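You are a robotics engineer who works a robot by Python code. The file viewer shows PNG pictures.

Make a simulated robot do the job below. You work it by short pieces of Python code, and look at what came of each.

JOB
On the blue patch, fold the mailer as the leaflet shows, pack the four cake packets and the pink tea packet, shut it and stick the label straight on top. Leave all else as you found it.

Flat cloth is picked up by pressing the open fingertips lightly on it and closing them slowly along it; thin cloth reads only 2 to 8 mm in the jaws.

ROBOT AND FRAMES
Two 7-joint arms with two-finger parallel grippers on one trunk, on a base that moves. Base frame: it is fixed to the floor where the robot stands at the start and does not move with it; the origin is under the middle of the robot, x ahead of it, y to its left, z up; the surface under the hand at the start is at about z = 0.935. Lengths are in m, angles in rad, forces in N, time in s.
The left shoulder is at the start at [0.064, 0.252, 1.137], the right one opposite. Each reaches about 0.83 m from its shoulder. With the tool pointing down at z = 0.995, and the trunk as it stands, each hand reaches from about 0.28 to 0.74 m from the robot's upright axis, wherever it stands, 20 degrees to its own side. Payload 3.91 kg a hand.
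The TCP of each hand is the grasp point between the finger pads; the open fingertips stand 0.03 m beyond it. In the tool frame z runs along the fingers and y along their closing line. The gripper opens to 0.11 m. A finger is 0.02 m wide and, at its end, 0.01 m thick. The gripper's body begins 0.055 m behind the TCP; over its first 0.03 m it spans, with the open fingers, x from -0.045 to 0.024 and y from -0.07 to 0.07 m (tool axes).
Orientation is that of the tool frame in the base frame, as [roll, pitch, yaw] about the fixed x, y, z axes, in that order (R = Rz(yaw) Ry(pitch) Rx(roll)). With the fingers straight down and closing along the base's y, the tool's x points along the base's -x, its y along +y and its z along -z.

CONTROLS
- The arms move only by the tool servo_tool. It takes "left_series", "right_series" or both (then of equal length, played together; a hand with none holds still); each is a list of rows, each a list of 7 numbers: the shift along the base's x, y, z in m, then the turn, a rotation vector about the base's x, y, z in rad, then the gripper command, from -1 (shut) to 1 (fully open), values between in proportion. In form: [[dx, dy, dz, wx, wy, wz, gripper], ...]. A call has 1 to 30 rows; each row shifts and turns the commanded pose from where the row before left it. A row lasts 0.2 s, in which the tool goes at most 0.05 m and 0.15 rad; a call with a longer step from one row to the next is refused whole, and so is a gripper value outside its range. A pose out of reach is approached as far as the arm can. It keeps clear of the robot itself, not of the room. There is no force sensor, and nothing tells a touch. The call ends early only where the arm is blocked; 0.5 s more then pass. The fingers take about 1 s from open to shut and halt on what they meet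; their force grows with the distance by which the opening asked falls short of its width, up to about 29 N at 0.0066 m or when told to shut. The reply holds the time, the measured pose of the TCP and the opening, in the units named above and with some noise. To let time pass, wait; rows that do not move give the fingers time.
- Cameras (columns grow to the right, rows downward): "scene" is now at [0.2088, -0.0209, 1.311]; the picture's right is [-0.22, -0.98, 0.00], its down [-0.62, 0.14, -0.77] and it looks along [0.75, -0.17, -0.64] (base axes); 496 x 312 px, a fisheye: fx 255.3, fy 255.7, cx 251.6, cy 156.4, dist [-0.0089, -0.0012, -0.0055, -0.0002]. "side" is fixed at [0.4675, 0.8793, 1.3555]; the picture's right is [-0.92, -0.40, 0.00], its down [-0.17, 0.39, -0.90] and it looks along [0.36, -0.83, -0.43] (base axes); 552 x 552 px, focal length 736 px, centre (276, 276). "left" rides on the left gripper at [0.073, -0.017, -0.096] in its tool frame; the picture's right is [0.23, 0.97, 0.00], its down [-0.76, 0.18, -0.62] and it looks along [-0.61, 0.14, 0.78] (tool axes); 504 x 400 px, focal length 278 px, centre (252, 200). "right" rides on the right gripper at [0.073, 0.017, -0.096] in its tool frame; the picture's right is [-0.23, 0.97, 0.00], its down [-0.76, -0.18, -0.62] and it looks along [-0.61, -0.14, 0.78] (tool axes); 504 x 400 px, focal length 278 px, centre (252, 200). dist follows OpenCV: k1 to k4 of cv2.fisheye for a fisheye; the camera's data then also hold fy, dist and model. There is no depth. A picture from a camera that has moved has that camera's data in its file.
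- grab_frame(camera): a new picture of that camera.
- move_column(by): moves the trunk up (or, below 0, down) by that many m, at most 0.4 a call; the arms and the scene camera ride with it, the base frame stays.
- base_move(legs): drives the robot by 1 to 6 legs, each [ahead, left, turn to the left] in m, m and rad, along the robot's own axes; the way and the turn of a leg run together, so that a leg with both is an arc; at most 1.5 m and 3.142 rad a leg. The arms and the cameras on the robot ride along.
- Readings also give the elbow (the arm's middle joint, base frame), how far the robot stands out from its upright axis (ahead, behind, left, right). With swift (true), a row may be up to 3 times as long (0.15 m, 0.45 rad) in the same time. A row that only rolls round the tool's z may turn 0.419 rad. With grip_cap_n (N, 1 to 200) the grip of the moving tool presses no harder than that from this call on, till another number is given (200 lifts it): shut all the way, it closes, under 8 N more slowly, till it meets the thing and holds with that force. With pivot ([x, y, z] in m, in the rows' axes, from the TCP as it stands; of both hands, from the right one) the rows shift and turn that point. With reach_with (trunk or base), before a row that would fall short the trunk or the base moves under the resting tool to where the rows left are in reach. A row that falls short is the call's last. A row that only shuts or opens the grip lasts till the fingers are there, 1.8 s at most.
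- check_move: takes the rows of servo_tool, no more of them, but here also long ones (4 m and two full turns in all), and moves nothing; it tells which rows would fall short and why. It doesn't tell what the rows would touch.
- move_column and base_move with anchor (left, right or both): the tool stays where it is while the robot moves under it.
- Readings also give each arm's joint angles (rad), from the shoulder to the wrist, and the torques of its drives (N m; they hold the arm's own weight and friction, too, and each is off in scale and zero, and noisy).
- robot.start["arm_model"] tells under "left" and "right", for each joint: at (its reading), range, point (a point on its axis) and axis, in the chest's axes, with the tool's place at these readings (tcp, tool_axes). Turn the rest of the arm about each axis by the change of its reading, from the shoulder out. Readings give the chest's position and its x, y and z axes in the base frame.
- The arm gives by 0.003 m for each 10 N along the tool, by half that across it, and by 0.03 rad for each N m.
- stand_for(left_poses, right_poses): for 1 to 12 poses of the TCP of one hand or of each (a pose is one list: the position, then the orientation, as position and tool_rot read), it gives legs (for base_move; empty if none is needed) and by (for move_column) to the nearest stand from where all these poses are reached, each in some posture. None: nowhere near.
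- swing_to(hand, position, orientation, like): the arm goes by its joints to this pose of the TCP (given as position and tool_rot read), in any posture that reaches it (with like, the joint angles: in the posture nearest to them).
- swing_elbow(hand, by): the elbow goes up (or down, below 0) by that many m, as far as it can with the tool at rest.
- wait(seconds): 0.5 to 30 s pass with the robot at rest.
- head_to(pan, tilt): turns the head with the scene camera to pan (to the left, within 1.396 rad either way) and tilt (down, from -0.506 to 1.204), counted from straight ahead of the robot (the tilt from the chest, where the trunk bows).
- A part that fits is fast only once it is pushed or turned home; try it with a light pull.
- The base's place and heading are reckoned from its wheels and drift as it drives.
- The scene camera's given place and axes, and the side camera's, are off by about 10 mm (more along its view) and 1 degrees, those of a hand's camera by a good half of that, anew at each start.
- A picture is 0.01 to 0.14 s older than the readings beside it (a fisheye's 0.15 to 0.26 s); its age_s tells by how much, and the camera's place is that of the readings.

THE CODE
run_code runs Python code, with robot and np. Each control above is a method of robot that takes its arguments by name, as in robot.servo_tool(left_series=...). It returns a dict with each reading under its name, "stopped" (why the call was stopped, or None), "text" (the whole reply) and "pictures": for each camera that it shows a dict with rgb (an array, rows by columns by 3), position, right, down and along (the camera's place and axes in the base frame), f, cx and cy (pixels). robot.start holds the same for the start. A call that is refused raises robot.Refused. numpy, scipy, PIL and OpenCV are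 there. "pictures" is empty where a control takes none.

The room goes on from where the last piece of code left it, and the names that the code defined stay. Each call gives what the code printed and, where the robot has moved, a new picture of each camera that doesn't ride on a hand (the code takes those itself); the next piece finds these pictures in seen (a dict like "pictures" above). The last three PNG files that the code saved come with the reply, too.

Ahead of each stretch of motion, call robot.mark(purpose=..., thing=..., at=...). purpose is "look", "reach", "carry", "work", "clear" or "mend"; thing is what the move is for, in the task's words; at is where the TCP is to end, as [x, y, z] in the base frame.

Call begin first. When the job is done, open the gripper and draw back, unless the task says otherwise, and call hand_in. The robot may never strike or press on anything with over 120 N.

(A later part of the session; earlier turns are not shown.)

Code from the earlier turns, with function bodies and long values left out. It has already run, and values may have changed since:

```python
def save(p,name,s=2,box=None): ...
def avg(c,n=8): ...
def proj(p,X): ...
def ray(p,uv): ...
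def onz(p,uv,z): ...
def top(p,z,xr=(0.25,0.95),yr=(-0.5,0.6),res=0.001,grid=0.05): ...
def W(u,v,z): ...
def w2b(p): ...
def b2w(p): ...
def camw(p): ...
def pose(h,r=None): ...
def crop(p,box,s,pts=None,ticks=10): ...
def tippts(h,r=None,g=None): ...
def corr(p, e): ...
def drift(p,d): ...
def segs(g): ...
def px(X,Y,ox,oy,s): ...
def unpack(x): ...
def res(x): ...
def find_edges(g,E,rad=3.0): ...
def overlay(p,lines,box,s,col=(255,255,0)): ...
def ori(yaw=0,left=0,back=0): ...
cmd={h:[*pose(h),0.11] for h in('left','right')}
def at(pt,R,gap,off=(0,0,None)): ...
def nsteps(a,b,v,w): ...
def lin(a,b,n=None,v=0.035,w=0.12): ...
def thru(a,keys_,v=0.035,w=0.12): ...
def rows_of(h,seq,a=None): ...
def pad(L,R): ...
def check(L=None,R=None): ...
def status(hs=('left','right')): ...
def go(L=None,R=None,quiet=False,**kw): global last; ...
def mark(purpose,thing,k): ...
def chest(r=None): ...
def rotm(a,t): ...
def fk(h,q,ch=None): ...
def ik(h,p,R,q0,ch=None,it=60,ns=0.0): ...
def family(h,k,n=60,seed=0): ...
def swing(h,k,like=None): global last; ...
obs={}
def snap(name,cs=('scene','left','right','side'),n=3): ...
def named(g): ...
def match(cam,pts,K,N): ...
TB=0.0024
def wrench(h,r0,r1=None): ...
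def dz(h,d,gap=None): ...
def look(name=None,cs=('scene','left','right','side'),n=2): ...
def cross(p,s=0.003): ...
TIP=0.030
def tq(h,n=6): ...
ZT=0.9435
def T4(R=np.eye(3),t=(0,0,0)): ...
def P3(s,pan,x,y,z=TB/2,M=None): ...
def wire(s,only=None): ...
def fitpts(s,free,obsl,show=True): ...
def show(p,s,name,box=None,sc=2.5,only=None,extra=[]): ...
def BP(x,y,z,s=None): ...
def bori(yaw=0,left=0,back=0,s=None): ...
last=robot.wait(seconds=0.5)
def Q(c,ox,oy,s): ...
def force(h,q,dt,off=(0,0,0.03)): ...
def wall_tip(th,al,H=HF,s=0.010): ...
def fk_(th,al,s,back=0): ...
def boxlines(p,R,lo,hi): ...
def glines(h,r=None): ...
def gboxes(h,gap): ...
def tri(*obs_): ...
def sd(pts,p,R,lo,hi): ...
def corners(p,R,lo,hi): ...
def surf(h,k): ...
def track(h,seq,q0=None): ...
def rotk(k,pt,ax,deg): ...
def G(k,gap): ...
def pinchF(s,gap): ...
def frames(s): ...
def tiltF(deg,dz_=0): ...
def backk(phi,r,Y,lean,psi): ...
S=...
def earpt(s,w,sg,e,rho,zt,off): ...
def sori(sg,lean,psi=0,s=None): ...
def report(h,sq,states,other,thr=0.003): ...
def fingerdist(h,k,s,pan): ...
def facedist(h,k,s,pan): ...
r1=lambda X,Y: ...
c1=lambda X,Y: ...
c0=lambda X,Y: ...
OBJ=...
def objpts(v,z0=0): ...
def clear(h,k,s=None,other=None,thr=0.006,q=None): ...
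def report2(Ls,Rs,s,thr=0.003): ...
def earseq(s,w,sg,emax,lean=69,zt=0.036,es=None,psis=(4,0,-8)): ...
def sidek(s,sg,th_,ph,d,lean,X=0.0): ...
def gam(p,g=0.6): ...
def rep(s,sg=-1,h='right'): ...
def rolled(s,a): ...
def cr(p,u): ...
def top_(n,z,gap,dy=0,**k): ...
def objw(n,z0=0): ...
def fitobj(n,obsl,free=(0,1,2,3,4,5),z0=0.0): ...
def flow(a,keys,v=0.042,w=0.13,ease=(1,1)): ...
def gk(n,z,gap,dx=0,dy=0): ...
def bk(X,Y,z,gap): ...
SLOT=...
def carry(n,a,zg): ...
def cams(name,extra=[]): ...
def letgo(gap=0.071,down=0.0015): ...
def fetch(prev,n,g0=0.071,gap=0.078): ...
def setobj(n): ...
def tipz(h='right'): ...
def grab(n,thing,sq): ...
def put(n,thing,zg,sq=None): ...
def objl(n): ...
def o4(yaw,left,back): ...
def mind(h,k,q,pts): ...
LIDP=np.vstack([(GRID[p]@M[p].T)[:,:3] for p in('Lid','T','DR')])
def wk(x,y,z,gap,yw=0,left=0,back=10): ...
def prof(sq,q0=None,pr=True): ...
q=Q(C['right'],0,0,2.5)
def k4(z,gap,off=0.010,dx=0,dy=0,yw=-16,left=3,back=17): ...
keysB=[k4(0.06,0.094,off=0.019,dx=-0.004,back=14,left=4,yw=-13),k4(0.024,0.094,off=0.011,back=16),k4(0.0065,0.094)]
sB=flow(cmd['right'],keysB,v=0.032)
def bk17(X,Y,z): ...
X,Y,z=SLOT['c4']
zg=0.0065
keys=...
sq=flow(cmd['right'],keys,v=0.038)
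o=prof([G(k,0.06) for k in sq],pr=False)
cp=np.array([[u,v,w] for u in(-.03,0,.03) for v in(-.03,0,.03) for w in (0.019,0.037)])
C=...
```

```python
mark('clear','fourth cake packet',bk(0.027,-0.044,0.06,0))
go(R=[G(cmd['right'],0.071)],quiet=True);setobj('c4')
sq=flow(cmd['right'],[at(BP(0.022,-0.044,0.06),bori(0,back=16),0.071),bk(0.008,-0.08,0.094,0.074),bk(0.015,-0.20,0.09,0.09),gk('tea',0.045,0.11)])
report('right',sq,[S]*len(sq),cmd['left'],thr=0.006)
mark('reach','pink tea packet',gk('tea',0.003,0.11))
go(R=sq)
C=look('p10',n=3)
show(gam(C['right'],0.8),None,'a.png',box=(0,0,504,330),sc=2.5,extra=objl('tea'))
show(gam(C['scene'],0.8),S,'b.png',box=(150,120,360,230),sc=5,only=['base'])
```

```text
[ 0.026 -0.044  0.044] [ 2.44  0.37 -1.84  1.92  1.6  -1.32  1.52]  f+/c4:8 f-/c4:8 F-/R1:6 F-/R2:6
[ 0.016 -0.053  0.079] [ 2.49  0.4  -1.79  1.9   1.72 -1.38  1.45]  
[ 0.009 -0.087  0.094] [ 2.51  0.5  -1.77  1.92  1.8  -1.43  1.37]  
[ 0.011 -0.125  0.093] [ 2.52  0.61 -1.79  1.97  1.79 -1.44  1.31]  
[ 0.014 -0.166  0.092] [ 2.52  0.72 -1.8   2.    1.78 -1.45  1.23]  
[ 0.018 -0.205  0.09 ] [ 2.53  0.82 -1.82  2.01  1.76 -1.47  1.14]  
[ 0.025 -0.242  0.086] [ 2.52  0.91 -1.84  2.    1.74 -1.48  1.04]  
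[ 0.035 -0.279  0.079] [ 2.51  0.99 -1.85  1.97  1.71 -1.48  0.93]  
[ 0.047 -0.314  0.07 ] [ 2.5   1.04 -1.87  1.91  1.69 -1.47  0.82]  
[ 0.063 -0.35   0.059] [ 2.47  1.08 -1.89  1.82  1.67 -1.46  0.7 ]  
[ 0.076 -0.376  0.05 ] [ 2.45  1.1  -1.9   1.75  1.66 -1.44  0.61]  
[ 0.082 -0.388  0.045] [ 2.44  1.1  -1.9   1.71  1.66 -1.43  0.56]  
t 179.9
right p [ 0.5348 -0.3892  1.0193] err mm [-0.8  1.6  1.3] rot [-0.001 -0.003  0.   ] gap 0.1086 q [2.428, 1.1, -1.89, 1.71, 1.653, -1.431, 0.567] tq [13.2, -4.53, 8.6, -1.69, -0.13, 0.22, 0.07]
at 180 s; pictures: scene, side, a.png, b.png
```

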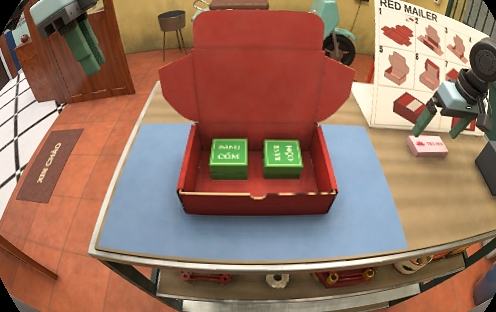

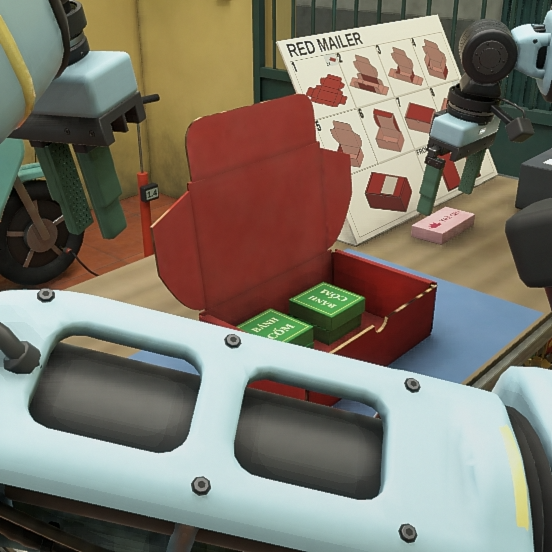

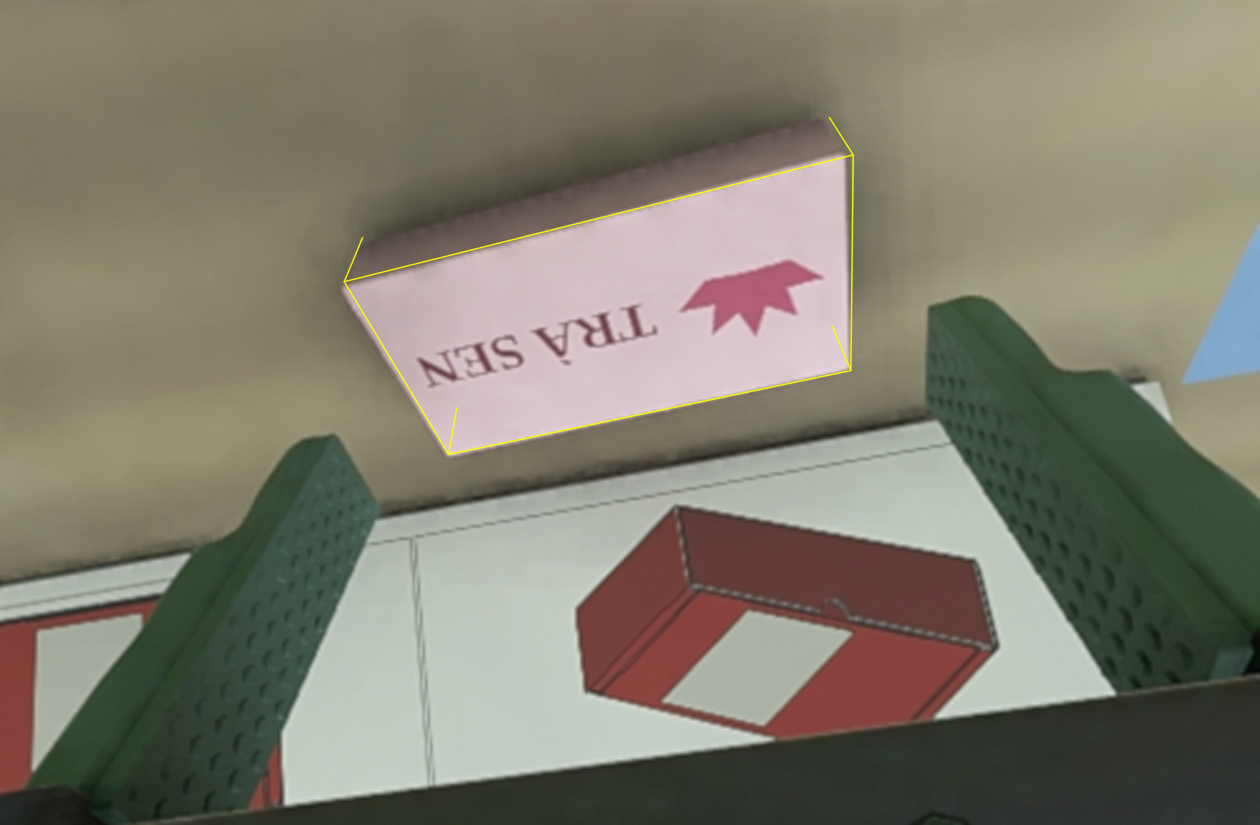

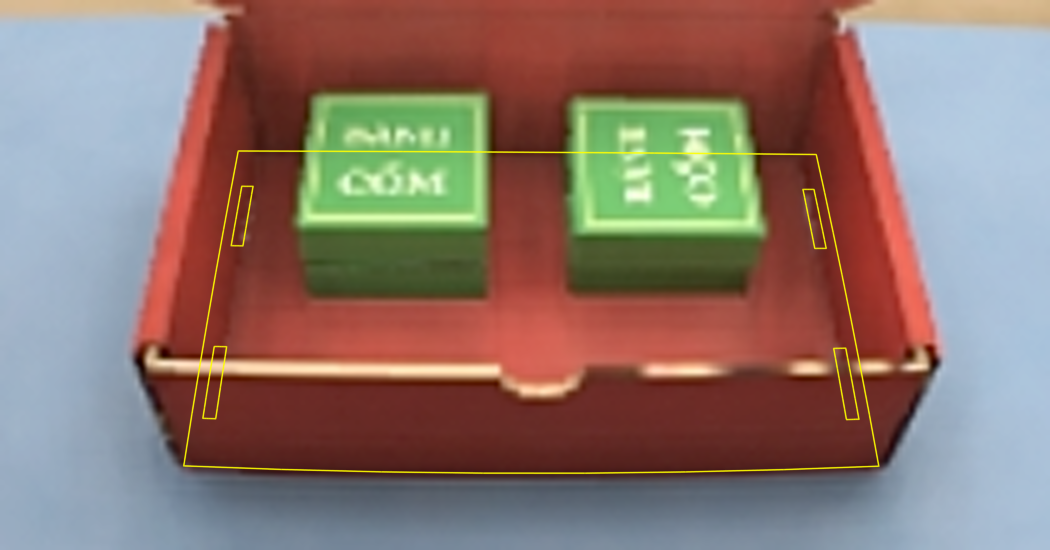

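```python
q=Q(obs['p9']['right'],0,0,2)
OBJ['c4'][5]=0.0364
o=fitobj('c4',[q(0,(-1,-1,1),318,303),q(0,(-1,1,1),636,238),q(0,(1,1,1),639,415),q(0,(1,-1,1),421,452)],free=(0,1,2,5));print(np.array(o[:2])-BP(0,0,0)[:2]);OBJ['c4']=o
q=Q(obs['p4']['right'],0,0,2)
o=fitobj('c2',[q(0,(-1,-1,1),318,304),q(0,(-1,1,1),632,236),q(0,(1,1,1),646,437),q(0,(1,-1,1),424,475)],free=(0,1,2,5));print(np.array(o[:2])-BP(0,0,0)[:2]);OBJ['c2']=o
q=Q(obs['p9']['right'],0,0,2)
o=fitobj('c2',[q(0,(-1,-1,1),801,207),q(0,(1,-1,1),778,394)],free=(0,1));print(np.array(o[:2])-BP(0,0,0)[:2])
g=gk('tea',0.003,0.11);g[0]=g[0]+[0.0005,-0.0012,0]
ok,zg,gap=grab('tea','pink tea packet',flow(cmd['right'],[g],v=0.022,ease=(0,1)))
C=look('p11',['right'],n=2)
show(gam(C['right'],0.8),None,'a.png',box=(0,0,504,330),sc=2.5)
```

```text
c4 [0.4865, -0.0491, -0.5351, 0.06, 0.06, 0.039] [0.2, 0.5, 0.2, -0.5, -0.4, -0.1, -0.2, 0.1]
[ 0.02804547 -0.04589321]
c2 [0.4887, 0.0397, 0.5766, 0.06, 0.06, 0.0384] [0.3, 0.8, 0.4, -0.5, -0.3, -0.5, -0.8, 0.1]
[0.03017033 0.04285909]
c2 [0.489, 0.0421, 0.5766, 0.06, 0.06, 0.0384] [6.0, 0.1, -9.0, 1.1]
[0.03054387 0.04529082]
t 181.9
right p [ 0.5354 -0.3904  0.978 ] err mm [-0.7  1.6  2. ] rot [ 0.001 -0.005  0.   ] gap 0.0988 q [2.386, 1.107, -1.948, 1.728, 1.616, -1.337, 0.578] tq [13.56, -3.84, 8.39, -1.69, -0.12, 0.19, 0.04]
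grip z 0.005 gap 0.0988
at 182 s; pictures: scene, side, a.png
```

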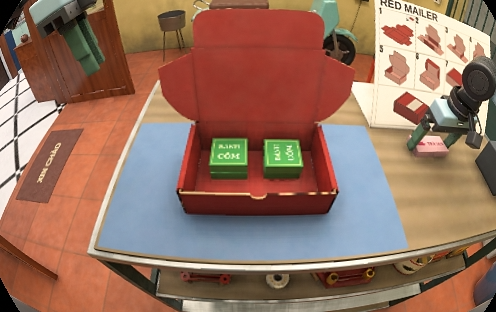

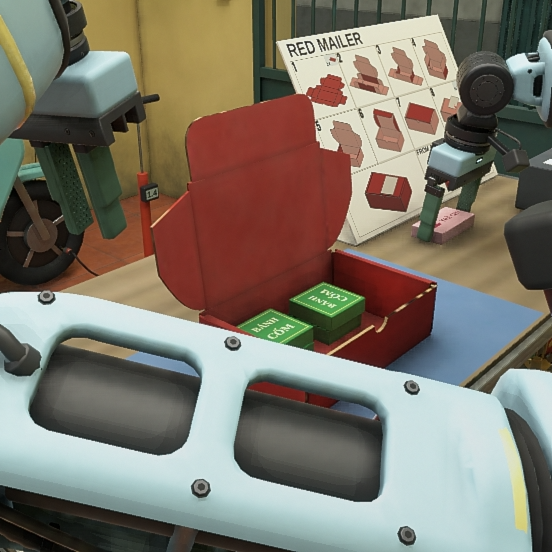

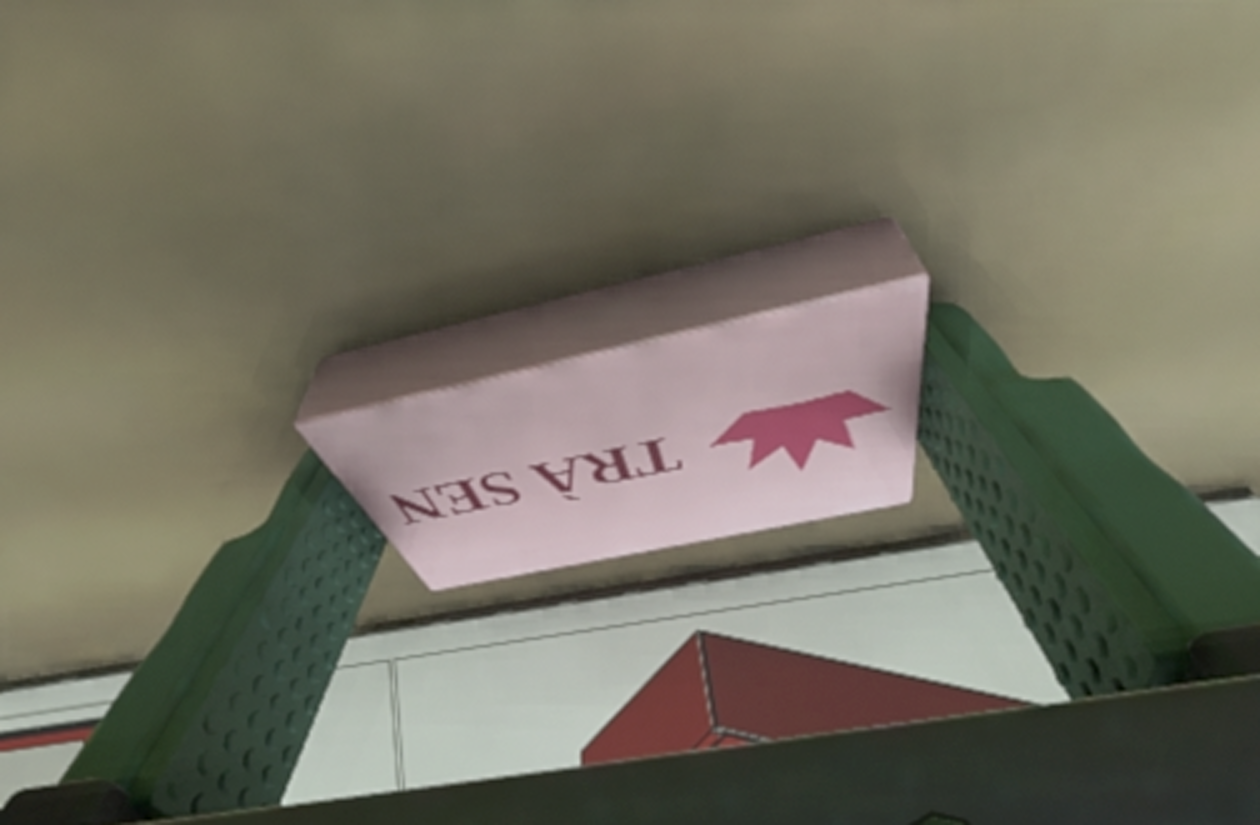

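```python
SLOT['tea']=(-0.0305,0,0.0024);a=cmd['right'];X,Y,z=SLOT['tea']
sq=flow(a,[[a[0]+[-0.006,0.004,0.035],a[1],0.0],bk(-0.005,-0.21,0.092,0),bk(X+0.002,-0.05,0.097,0),bk(X,Y,0.058,0),bk(X,Y,z+zg-0.002,0)])
keep=OBJ.pop('tea');report('right',[G(k,0.099) for k in sq],[S]*len(sq),cmd['left'],thr=0.008);OBJ['tea']=keep
put('tea','pink tea packet',zg,sq)
C=cams('p12')
```

```text
[ 0.08  -0.387  0.024] [ 2.42  1.11 -1.93  1.73  1.64 -1.38  0.57]  
[ 0.071 -0.378  0.048] [ 2.46  1.11 -1.91  1.76  1.66 -1.43  0.6 ]  
[ 0.057 -0.355  0.063] [ 2.5   1.1  -1.9   1.84  1.68 -1.47  0.69]  
[ 0.039 -0.32   0.075] [ 2.53  1.07 -1.88  1.93  1.7  -1.49  0.81]  
[ 0.021 -0.279  0.084] [ 2.55  1.02 -1.86  2.01  1.73 -1.49  0.95]  
[ 0.005 -0.238  0.09 ] [ 2.56  0.93 -1.84  2.07  1.76 -1.49  1.09]  
[-0.005 -0.201  0.093] [ 2.56  0.84 -1.82  2.09  1.78 -1.47  1.2 ]  
[-0.013 -0.163  0.094] [ 2.56  0.74 -1.8   2.09  1.8  -1.45  1.29]  
[-0.019 -0.124  0.096] [ 2.56  0.63 -1.78  2.07  1.82 -1.44  1.38]  
[-0.025 -0.086  0.097] [ 2.56  0.52 -1.77  2.03  1.83 -1.42  1.46]  
[-0.028 -0.051  0.097] [ 2.55  0.41 -1.75  1.98  1.84 -1.41  1.51]  
[-0.03  -0.014  0.08 ] [ 2.52  0.3  -1.76  1.93  1.82 -1.38  1.57]  
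[-0.03  -0.     0.049] [ 2.48  0.25 -1.8   1.93  1.76 -1.33  1.61]  
[-0.03 -0.    0.02] [ 2.44  0.24 -1.84  1.94  1.7  -1.29  1.64]  
[-0.03  -0.     0.005] [ 2.42  0.23 -1.86  1.95  1.67 -1.27  1.66]  f+/table:4 f+/base:2 f-/table:4 f-/base:2
t 185.4
right p [ 0.4219 -0.0031  0.9791] err mm [-0.9  0.5  0.7] rot [-0.001 -0.    -0.002] gap 0.0989 q [2.431, 0.232, -1.861, 1.95, 1.682, -1.271, 1.66] tq [15.18, 1.91, 7.84, -2.45, -0.07, 0.03, 0.01]
tip [-0.0314  0.0002  0.0061] packet bottom 0.0011 aim 0.0024
at 185 s; pictures: scene, side, b.png
```

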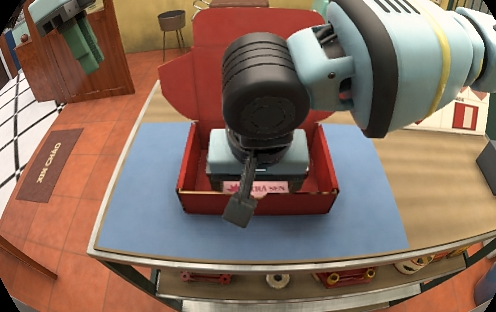

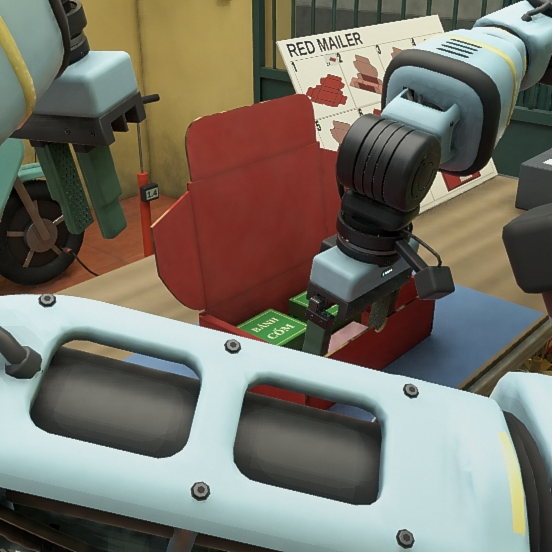

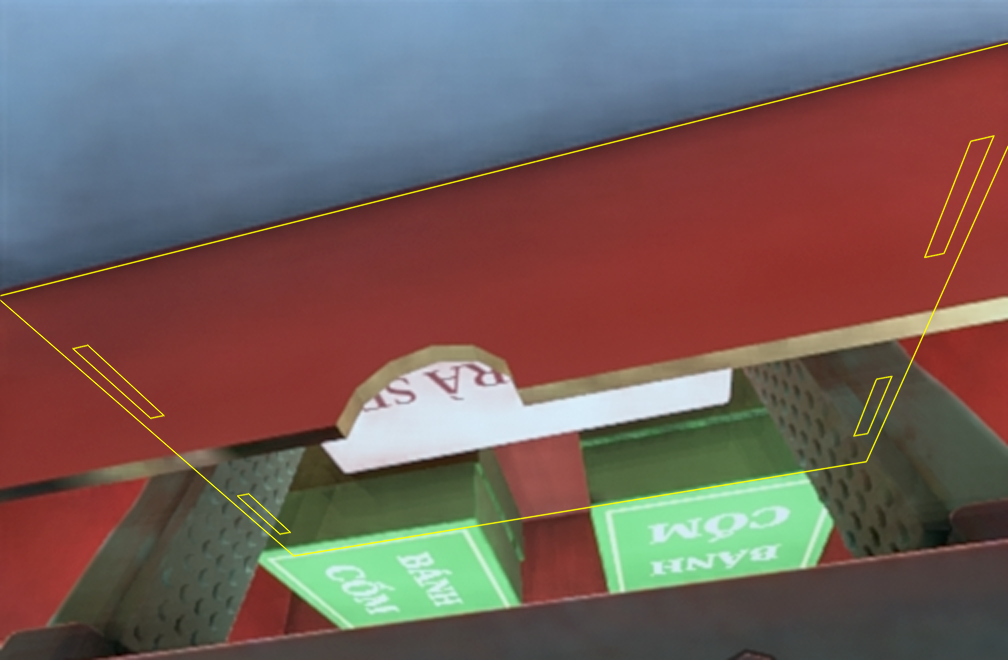

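```python
setobj('tea')
C=look('q0',n=4)
show(gam(C['left'],0.8),S,'a.png',box=(0,0,504,330),sc=2.5)
show(gam(obs['p10']['scene'],0.8),S,'b.png',box=(140,0,380,140),sc=5.5,only=['Lid','T','DL','DR','B'])
show(gam(obs['p10']['side'],0.8),S,'c.png',box=(130,70,380,340),sc=4.5,only=['Lid','T','DL','DR','B'])
```

```text
at 185 s; pictures: a.png, b.png, c.png
```

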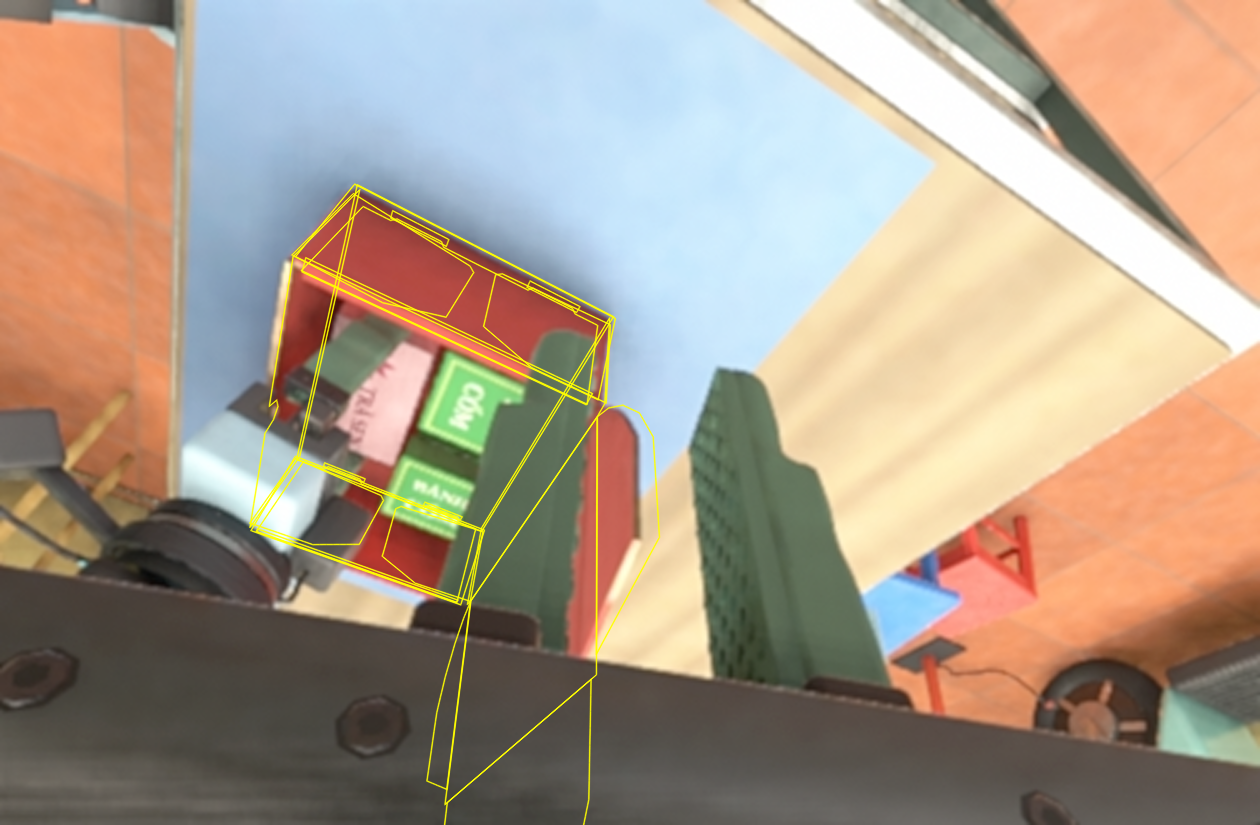

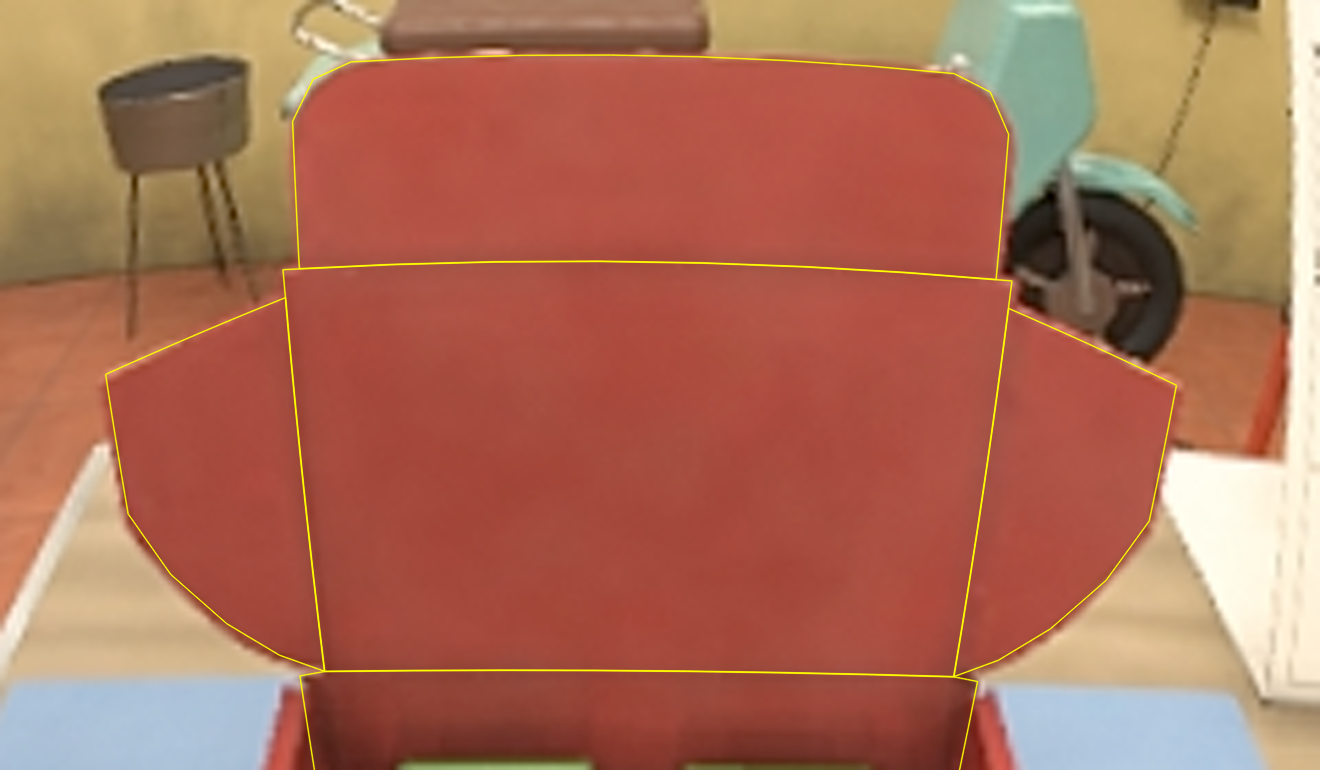

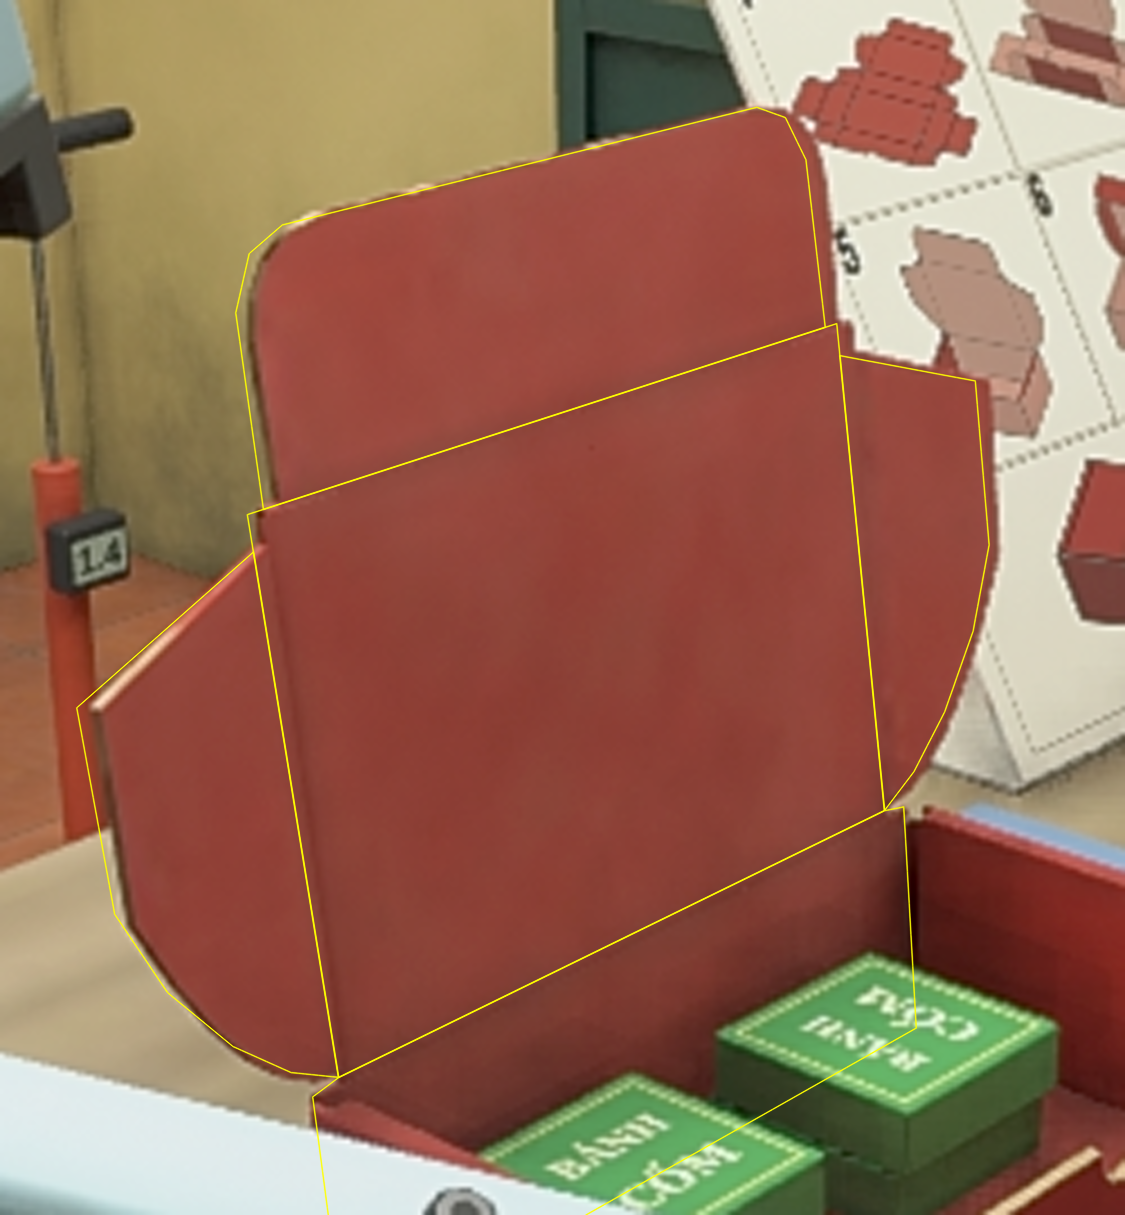

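```python
ql=Q(C['left'],0,0,2.5);qd=Q(obs['p10']['side'],130,70,4.5);qs=Q(obs['p10']['scene'],140,0,5.5);qr=Q(obs['p12']['right'],0,0,2)
ob=[ql('DL',(0.233,0.151,0),636,541),ql('F',(-0.13,0.1055,0),287,262),ql('base',(-0.068,0.109,0),354,186),ql('base',(0.068,0.109,0),611,319),
 qd('DL',(0.233,0.151,0),95,710),qd('Lid',(0.259,0.0975,0),261,513),qd('Lid',(0.259,-0.0975,0),852,323),qd('DR',(0.233,-0.151,0),989,380),qd('B',(0.13,0.1055,0),313,1100),
 qs('DL',(0.233,0.151,0),103,376),qs('DR',(0.233,-0.151,0),1181,386),
 qr('F',(-0.13,-0.011,-TB/2),337,428),qr('F',(-0.13,0.011,-TB/2),518,390),qr('F',(-0.13,0.011,TB/2),524,405)]
s2=fitpts(S,['cx','cy','yaw','B','Lid','DL','DR','F'],ob)
show(gam(C['left'],0.8),s2,'a.png',box=(60,50,330,300),sc=4)
```

```text
{'cx': 0.459, 'cy': -0.0056, 'yaw': 1.0528, 'B': 83.755, 'Lid': -0.3132, 'DL': 5.9427, 'DR': 2.1727, 'F': 87.7617} [1.9, -2.5, 1.9, -0.1, -0.3, -0.5, 1.5, -0.7, 1.6, -0.2, 0.8, 0.1, -1.0, -0.3, -0.3, -0.2, 0.4, -1.8, 0.5, 1.0, 0.7, 0.5, 3.3, -1.1, -0.3, 0.4, -1.2, -0.3]
at 185 s; pictures: a.png
```

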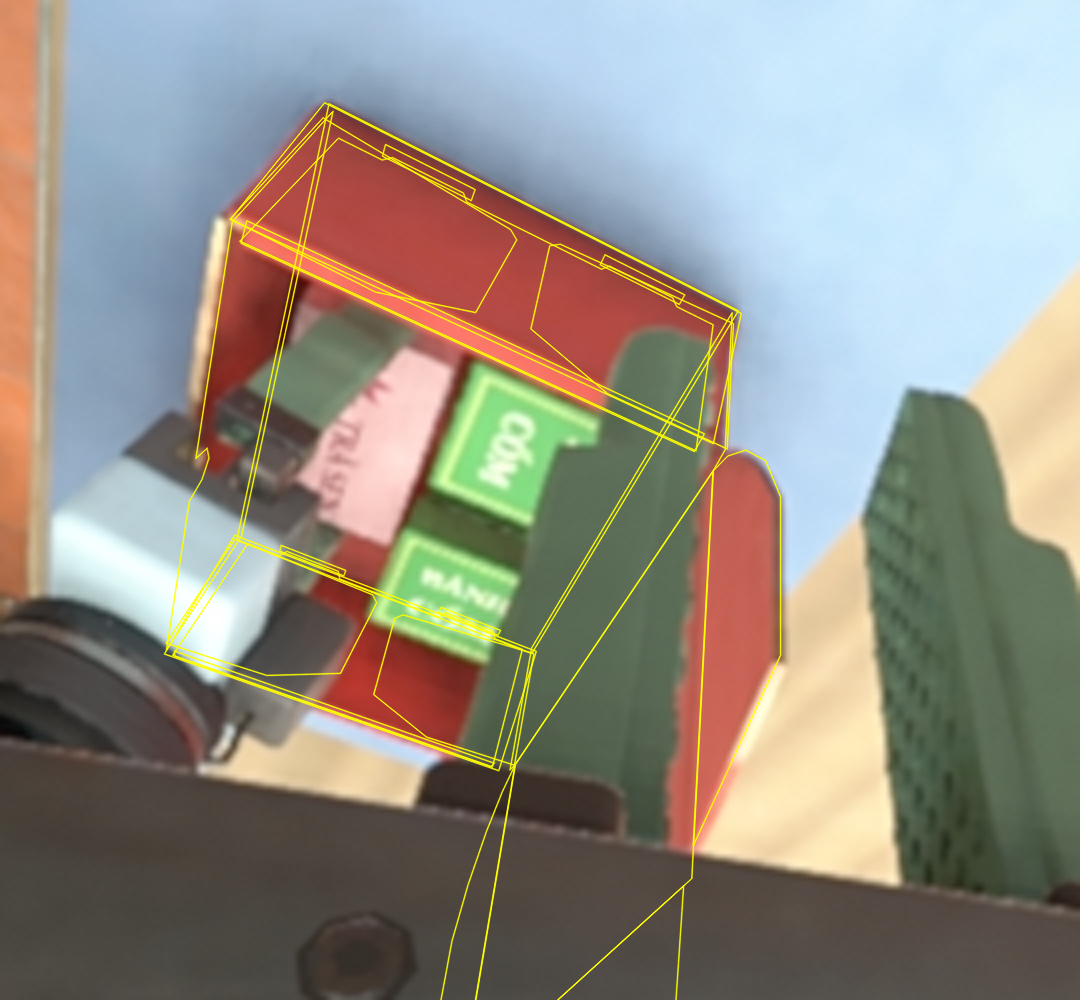

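```python
S.update(cx=0.4585,cy=-0.0042,yaw=0.9,B=84,Lid=-0.6,DL=5,DR=2,F=87.5)
def dustk(s,sg,de,gap,w=0.038,ss=0.086,tilt=12,up=0.0):
    n='DL' if sg>0 else 'DR';M=frames(dict(s,**{n:de}))[n];t=np.radians(tilt)
    z=M[:3,:3]@[-np.cos(t),-sg*np.sin(t),0];x=M[:3,:3]@[-np.sin(t),sg*np.cos(t),0];R=np.c_[x,np.cross(z,x),z]
    k=at((M@[0.1315+ss,sg*(0.0975+w),0,1])[:3],R,gap);k[0]=k[0]-z*up;return k
def dustpush(s,sg,de,gap,de0=95,w=0.038,ss=0.086,tilt=12):
    "hand keeps the turn of de0; the outer pad's rear corner follows the flap"
    n='DL' if sg>0 else 'DR';k=dustk(s,sg,de0,gap,w,ss,tilt);M0=frames(dict(s,**{n:de0}))[n];M=frames(dict(s,**{n:de}))[n]
    pt=[0.1315+ss,sg*(0.0975+w-0.010),-TB/2,1];out=-M0[:3,2]
    k[0]=k[0]+(M@pt)[:3]-(M0@pt)[:3]-out*(gap/2-TB/2);return k
hL=dustk(S,1,5,0.03,up=0.042);hR=dustk(S,-1,2,0.03,up=0.042)
r0=G(cmd['right'],0.108)
Rs=flow(r0,[bk(-0.035,0,0.05,0.108),at(BP(-0.03,-0.04,0.11),bori(10,back=8),0.08),at(BP(0.01,-0.14,0.18),bori(55,-6,2),0.04),hR],w=0.135)
Ls=flow(cmd['left'],[hL],v=0.02)
Ls=[cmd['left']]*(len(Rs)-len(Ls))+Ls
report('right',Rs,[S]*len(Rs),cmd['left'],thr=0.008);print()
report('left',Ls[-7:],[S]*7,hR,thr=0.008);print()
des=[5,20,35,50,65,80,95]
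seqs={}
for sg,h in((1,'left'),(-1,'right')):
    seqs[h]=[dustk(S,sg,5,0.03)]+[dustk(S,sg,d,0.0024) for d in des]+[dustpush(S,sg,d,0.026) for d in (95,110,125)]
sts=[dict(S,DL=d,DR=d) for d in [5]+des+[95,110,125]]
for h,o,pre in(('left','right',Ls),('right','left',Rs)):
    tr=track(h,pre+seqs[h])[len(pre):]
    for k,ko,s,(q_,e) in zip(seqs[h],seqs[o],sts,tr):
        print(h,s['DL'],np.round(k[0]+k[1]@[0,0,TIP]-BP(0,0,0),3),np.round(q_,2),'%.3f'%e if e>1e-3 else '',clear(h,k,s,other=ko,q=q_,thr=0.008))
```

```text
[-0.033  0.     0.026] [ 2.46  0.24 -1.83  1.95  1.72 -1.3   1.64]  f+/tea:6 f-/tea:6
[-0.035 -0.004  0.064] [ 2.51  0.27 -1.78  1.93  1.81 -1.36  1.55]  
[-0.031 -0.03   0.1  ] [ 2.55  0.36 -1.73  1.93  1.88 -1.43  1.37]  
[-0.027 -0.052  0.12 ] [ 2.56  0.43 -1.7   1.92  1.92 -1.47  1.2 ]  
[-0.022 -0.073  0.136] [ 2.56  0.5  -1.67  1.92  1.94 -1.51  1.01]  
[-0.016 -0.094  0.15 ] [ 2.56  0.56 -1.64  1.9   1.96 -1.55  0.82]  
[-0.01  -0.113  0.161] [ 2.55  0.61 -1.61  1.87  1.98 -1.59  0.63]  
[-0.002 -0.128  0.17 ] [ 2.54  0.64 -1.59  1.83  2.   -1.63  0.45]  
[ 0.007 -0.138  0.177] [ 2.52  0.65 -1.57  1.78  2.01 -1.66  0.27]  
[ 0.017 -0.14   0.182] [ 2.5   0.64 -1.55  1.72  2.02 -1.69  0.11]  
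[ 0.03  -0.141  0.186] [ 2.47  0.63 -1.53  1.64  2.02 -1.71 -0.07]  
[ 0.047 -0.142  0.189] [ 2.45  0.6  -1.51  1.53  2.03 -1.74 -0.25]  
[ 0.066 -0.143  0.191] [ 2.42  0.55 -1.5   1.41  2.03 -1.77 -0.44]  
[ 0.081 -0.143  0.192] [ 2.4   0.51 -1.49  1.31  2.03 -1.8  -0.59]  
[ 0.089 -0.143  0.192] [ 2.39  0.49 -1.48  1.25  2.03 -1.82 -0.66]  

[0.041 0.224 0.199] [ 2.34  0.77 -1.31  1.59  1.96 -1.86 -0.35]  
[0.049 0.208 0.198] [ 2.33  0.71 -1.32  1.54  1.95 -1.85 -0.38]  
[0.057 0.193 0.197] [ 2.33  0.66 -1.32  1.49  1.95 -1.86 -0.4 ]  
[0.065 0.178 0.195] [ 2.32  0.61 -1.33  1.44  1.95 -1.86 -0.43]  
[0.073 0.162 0.194] [ 2.32  0.55 -1.34  1.38  1.94 -1.86 -0.46]  
[0.079 0.151 0.193] [ 2.32  0.51 -1.34  1.33  1.94 -1.86 -0.49]  
[0.082 0.145 0.193] [ 2.32  0.49 -1.34  1.3   1.94 -1.87 -0.51]  

left 5 [0.078 0.137 0.152] [ 2.25  0.52 -1.36  1.4   1.91 -1.79 -0.47]  
left 5 [0.078 0.137 0.152] [ 2.25  0.52 -1.36  1.4   1.91 -1.79 -0.47]  f+/DL:0 f-/DL:-0 F+/DL:8 F-/DL:8
left 20 [0.068 0.134 0.153] [ 2.28  0.55 -1.39  1.5   1.9  -1.74 -0.16]  f+/DL:-0 f-/DL:-0 F+/DL:8 F-/DL:8
left 35 [0.059 0.13  0.154] [ 2.31  0.56 -1.41  1.57  1.89 -1.71  0.15]  f+/DL:0 f-/DL:-0 F+/DL:8 F-/DL:8
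left 50 [0.052 0.123 0.155] [ 2.35  0.55 -1.45  1.62  1.87 -1.69  0.46]  f+/DL:-0 f-/DL:-0 F+/DL:8 F-/DL:8
left 65 [0.047 0.114 0.155] [ 2.39  0.52 -1.49  1.65  1.86 -1.69  0.76]  f+/DL:-0 f-/DL:-0 F+/DL:8 F-/DL:8
left 80 [0.044 0.105 0.156] [ 2.42  0.48 -1.53  1.64  1.85 -1.69  1.04]  f+/DL:-0 f-/DL:-0 F+/DL:8 F-/DL:8
left 95 [0.044 0.095 0.156] [ 2.45  0.42 -1.57  1.61  1.86 -1.71  1.31]  f+/DL:-0 f-/DL:-0 F+/DL:8 F-/DL:8
left 95 [0.045 0.083 0.156] [ 2.45  0.39 -1.57  1.59  1.86 -1.71  1.32]  f+/DL:-0 F+/DL:8
left 110 [0.047 0.076 0.155] [ 2.45  0.36 -1.57  1.57  1.86 -1.7   1.32]  f+/DL:0 motor/T:7
left 125 [0.05  0.069 0.155] [ 2.45  0.34 -1.57  1.55  1.86 -1.7   1.32]  f+/DL:1 body/hand:11 motor/T:4
right 5 [ 0.082 -0.134  0.152] [ 2.34  0.53 -1.51  1.38  2.   -1.72 -0.56]  
right 5 [ 0.082 -0.134  0.152] [ 2.34  0.53 -1.51  1.38  2.   -1.72 -0.56]  f+/DR:-0 f-/DR:-0 F+/DR:8 F-/DR:8
right 20 [ 0.072 -0.132  0.153] [ 2.38  0.57 -1.54  1.48  1.99 -1.67 -0.25]  f+/DR:-0 f-/DR:0 F+/DR:8 F-/DR:8
right 35 [ 0.064 -0.128  0.154] [ 2.42  0.58 -1.57  1.56  1.97 -1.63  0.06]  f+/DR:-0 f-/DR:-0 F+/DR:8 F-/DR:8
right 50 [ 0.056 -0.121  0.155] [ 2.46  0.57 -1.61  1.61  1.96 -1.6   0.36]  f+/DR:-0 f-/DR:-0 F+/DR:8 F-/DR:8
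right 65 [ 0.051 -0.113  0.155] [ 2.5   0.54 -1.65  1.64  1.95 -1.59  0.66]  f+/DR:-0 f-/DR:-0 F+/DR:8 F-/DR:8
right 80 [ 0.048 -0.103  0.156] [ 2.54  0.49 -1.69  1.64  1.95 -1.59  0.95]  f+/DR:-0 f-/DR:0 F+/DR:8 F-/DR:8
right 95 [ 0.047 -0.093  0.156] [ 2.57  0.43 -1.73  1.62  1.96 -1.6   1.22]  f+/DR:-0 f-/DR:-0 F+/DR:8 F-/DR:8
right 95 [ 0.048 -0.082  0.156] [ 2.57  0.4  -1.73  1.6   1.96 -1.59  1.23]  f-/DR:-0 F-/DR:8
right 110 [ 0.049 -0.074  0.155] [ 2.57  0.38 -1.73  1.58  1.96 -1.59  1.24]  f-/DR:0 motor/T:7
right 125 [ 0.052 -0.068  0.155] [ 2.56  0.36 -1.73  1.56  1.96 -1.59  1.24]  f-/DR:0 body/hand:11 motor/T:4
at 185 s; pictures: none, as the robot has not moved
```

```python
def tuckk(s,e,T,gap,Y=-0.03,d=0.034,inc=0,up=0.0):
    s2=dict(s,Lid=180-s['B']-e,T=T);M=frames(s2)['T'];t=np.radians(inc)
    z=M[:3,:3]@[-np.cos(t),np.sin(t),0];x=M[:3,:3]@[-np.sin(t),-np.cos(t),0];R=np.c_[x,np.cross(z,x),z]
    k=at((M@[0.259+d,Y,0,1])[:3],R,gap);k[0]=k[0]-z*up;return k,s2
Sd=dict(S,DL=80,DR=80)
q0=track('right',Rs+seqs['right'])[-1][0]
hold=at(BP(0.0,0.106,0.06),bori(0,25),0.0)
for inc,Y in((0,-0.03),(20,-0.05),(40,-0.06)):
    ks=[tuckk(Sd,97,0,0.03,Y,inc=inc,up=0.035)]+[tuckk(Sd,97+0.14*T,T,0.0024,Y,inc=inc) for T in (0,20,40,60,75,90,100)]
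    pre=lin(seqs['right'][-1],ks[0][0],12);tr=track('right',pre+[k for k,s in ks],q0)[12:]
    print('inc',inc)
    for (k,s),(q_,e) in zip(ks,tr):
        P_=fk('right',q_)[2]
        print(s['T'],np.round(q_,2),'%.3f'%e if e>1e-3 else '','wrist',np.round(P_[5],2),'elbow',np.round(P_[3],2),clear('right',k,s,other=hold,q=q_,thr=0.0))
```

```text
inc 0
0 [ 2.61 -0.1  -1.8   0.54  2.19 -2.01 -0.89]  wrist [ 0.58 -0.03  1.42] elbow [ 0.34 -0.19  1.31] 
0 [ 2.58  0.   -1.79  0.79  2.2  -1.89 -0.78]  wrist [ 0.58 -0.03  1.39] elbow [ 0.35 -0.22  1.3 ] f+/T:-0 f-/T:-0
20 [ 2.7   0.18 -1.81  1.24  2.07 -1.59 -0.57]  wrist [ 0.51 -0.03  1.38] elbow [ 0.33 -0.28  1.33] f+/T:-0 f-/T:-0
40 [ 2.81  0.27 -1.87  1.59  1.85 -1.34 -0.34]  wrist [ 0.44 -0.03  1.36] elbow [ 0.31 -0.31  1.36] f+/T:-0 f-/T:-0
60 [ 2.91  0.29 -1.98  1.87  1.54 -1.17 -0.01]  wrist [ 0.39 -0.04  1.31] elbow [ 0.28 -0.32  1.38] f+/T:-0 f-/T:-0
75 [ 2.96  0.25 -2.07  2.04  1.23 -1.15  0.3 ]  wrist [ 0.36 -0.04  1.27] elbow [ 0.28 -0.31  1.39] f+/T:-0 f-/T:-0
90 [ 2.96  0.18 -2.15  2.16  0.92 -1.25  0.6 ]  wrist [ 0.34 -0.04  1.21] elbow [ 0.28 -0.29  1.39] f+/T:-0 f-/T:-0
100 [ 2.92  0.12 -2.21  2.2   0.74 -1.38  0.76]  wrist [ 0.33 -0.04  1.18] elbow [ 0.29 -0.27  1.38] f+/T:-0 f-/T:-0
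inc 20
0 [ 2.44  0.26 -1.37  0.95  2.08 -1.85 -0.67]  wrist [ 0.58 -0.14  1.41] elbow [ 0.37 -0.31  1.27] 
0 [ 2.39  0.29 -1.38  1.07  2.07 -1.78 -0.62]  wrist [ 0.58 -0.13  1.37] elbow [ 0.37 -0.32  1.25] f+/T:-0 f-/T:-0
20 [ 2.42  0.44 -1.4   1.43  1.9  -1.54 -0.53]  wrist [ 0.51 -0.13  1.37] elbow [ 0.35 -0.37  1.25] f+/T:-0
40 [ 2.44  0.56 -1.44  1.74  1.66 -1.35 -0.41]  wrist [ 0.45 -0.13  1.35] elbow [ 0.34 -0.4   1.25] f+/T:-0 f-/T:-0
60 [ 2.45  0.64 -1.51  2.01  1.32 -1.2  -0.23]  wrist [ 0.4  -0.13  1.3 ] elbow [ 0.32 -0.43  1.25] f+/T:-0
75 [ 2.43  0.67 -1.57  2.17  0.98 -1.17 -0.07]  wrist [ 0.37 -0.13  1.26] elbow [ 0.32 -0.44  1.24] f+/T:-0 f-/T:-0
90 [ 2.37  0.69 -1.64  2.29  0.6  -1.2   0.06]  wrist [ 0.35 -0.13  1.21] elbow [ 0.33 -0.44  1.22] f+/T:-0 f-/T:-0
100 [ 2.3   0.69 -1.7   2.34  0.33 -1.25  0.12]  wrist [ 0.34 -0.13  1.17] elbow [ 0.33 -0.44  1.2 ] f+/T:-0
inc 40
0 [ 2.29  0.5  -1.26  1.19  2.2  -1.61 -0.65]  wrist [ 0.58 -0.23  1.36] elbow [ 0.36 -0.39  1.22] 
0 [ 2.25  0.5  -1.27  1.26  2.18 -1.53 -0.62]  wrist [ 0.58 -0.2   1.34] elbow [ 0.36 -0.38  1.21] f+/T:-0 f-/T:-0 F-/T:-0
20 [ 2.25  0.62 -1.27  1.54  2.01 -1.32 -0.64]  wrist [ 0.52 -0.2   1.33] elbow [ 0.34 -0.42  1.2 ] f+/T:-0 f-/T:-0 F+/T:-0
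40 [ 2.24  0.73 -1.29  1.8   1.78 -1.11 -0.62]  wrist [ 0.47 -0.21  1.31] elbow [ 0.32 -0.45  1.2 ] f+/T:-0 f-/T:-0 F+/T:-0
60 [ 2.22  0.82 -1.33  2.02  1.47 -0.92 -0.55]  wrist [ 0.43 -0.21  1.28] elbow [ 0.31 -0.48  1.19] f+/T:-0 f-/T:-0 F-/T:-0
75 [ 2.17  0.88 -1.37  2.15  1.14 -0.8  -0.46]  wrist [ 0.4  -0.21  1.24] elbow [ 0.3  -0.49  1.17] f+/T:-0 f-/T:-0 F+/T:-0
90 [ 2.06  0.91 -1.38  2.25  0.75 -0.73 -0.34]  wrist [ 0.39 -0.21  1.2 ] elbow [ 0.29 -0.5   1.15] f+/T:-0 f-/T:-0 F-/T:-0
100 [ 1.95  0.92 -1.36  2.28  0.47 -0.7  -0.29]  wrist [ 0.38 -0.21  1.17] elbow [ 0.29 -0.5   1.12] f+/T:-0 F+/T:-0
at 185 s; pictures: none, as the robot has not moved
```

```python
TI=15;SS=0.087
hL=dustk(S,1,5,0.03,tilt=TI,ss=SS,up=0.04);hR=dustk(S,-1,2,0.03,tilt=TI,ss=SS,up=0.04)
mark('clear','pink tea packet',bk(-0.035,0,0.05,0))
go(R=[r0],quiet=True)
Rs=flow(r0,[bk(-0.034,0,0.05,0.108),at(BP(-0.03,-0.04,0.11),bori(10,back=8),0.08),at(BP(0.01,-0.145,0.18),bori(55,-8,2),0.04),hR],w=0.135)
Ls=flow(cmd['left'],[hL],v=0.014)
Ls=[cmd['left']]*(len(Rs)-len(Ls))+Ls
print([clear('right',k,S,thr=0.006) for k in Rs],[clear('left',k,S,thr=0.006) for k in Ls])
mark('reach','dust flaps of the lid',hR)
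go(Ls,Rs,grip_cap_n=200)
C=look('q1',n=3)
show(gam(C['left'],0.8),S,'a.png',box=(60,0,440,300),sc=3,only=['DL','Lid','L','B'])
show(gam(C['right'],0.8),S,'b.png',box=(60,0,440,300),sc=3,only=['DR','Lid','R','B'])
show(gam(C['scene'],0.8),S,'c.png',box=(120,0,400,230),sc=4,only=['DL','DR','base'])
```

```text
['f+/tea:6 f-/tea:6', '', '', '', '', '', '', '', '', '', '', '', '', '', ''] ['', '', '', '', '', '', '', '', '', '', '', '', '', '', '']
t 190.4
left p [0.5426 0.152  1.1646] err mm [0.3 1.4 1.1] rot [ 0.002 -0.002 -0.004] gap 0.0299 q [2.288, 0.518, -1.316, 1.328, 1.944, -1.833, -0.508] tq [19.39, 0.81, 7.69, 0.68, -0.03, 0.11, 0.12]
right p [ 0.5506 -0.1556  1.1635] err mm [0.5 0.7 0.3] rot [-0.002  0.003 -0.001] gap 0.0308 q [2.351, 0.52, -1.436, 1.272, 2.023, -1.801, -0.653] tq [18.47, -0.62, 7.47, -1.62, 0.22, 0.19, 0.07]
at 190 s; pictures: scene, side, a.png, b.png, c.png
```

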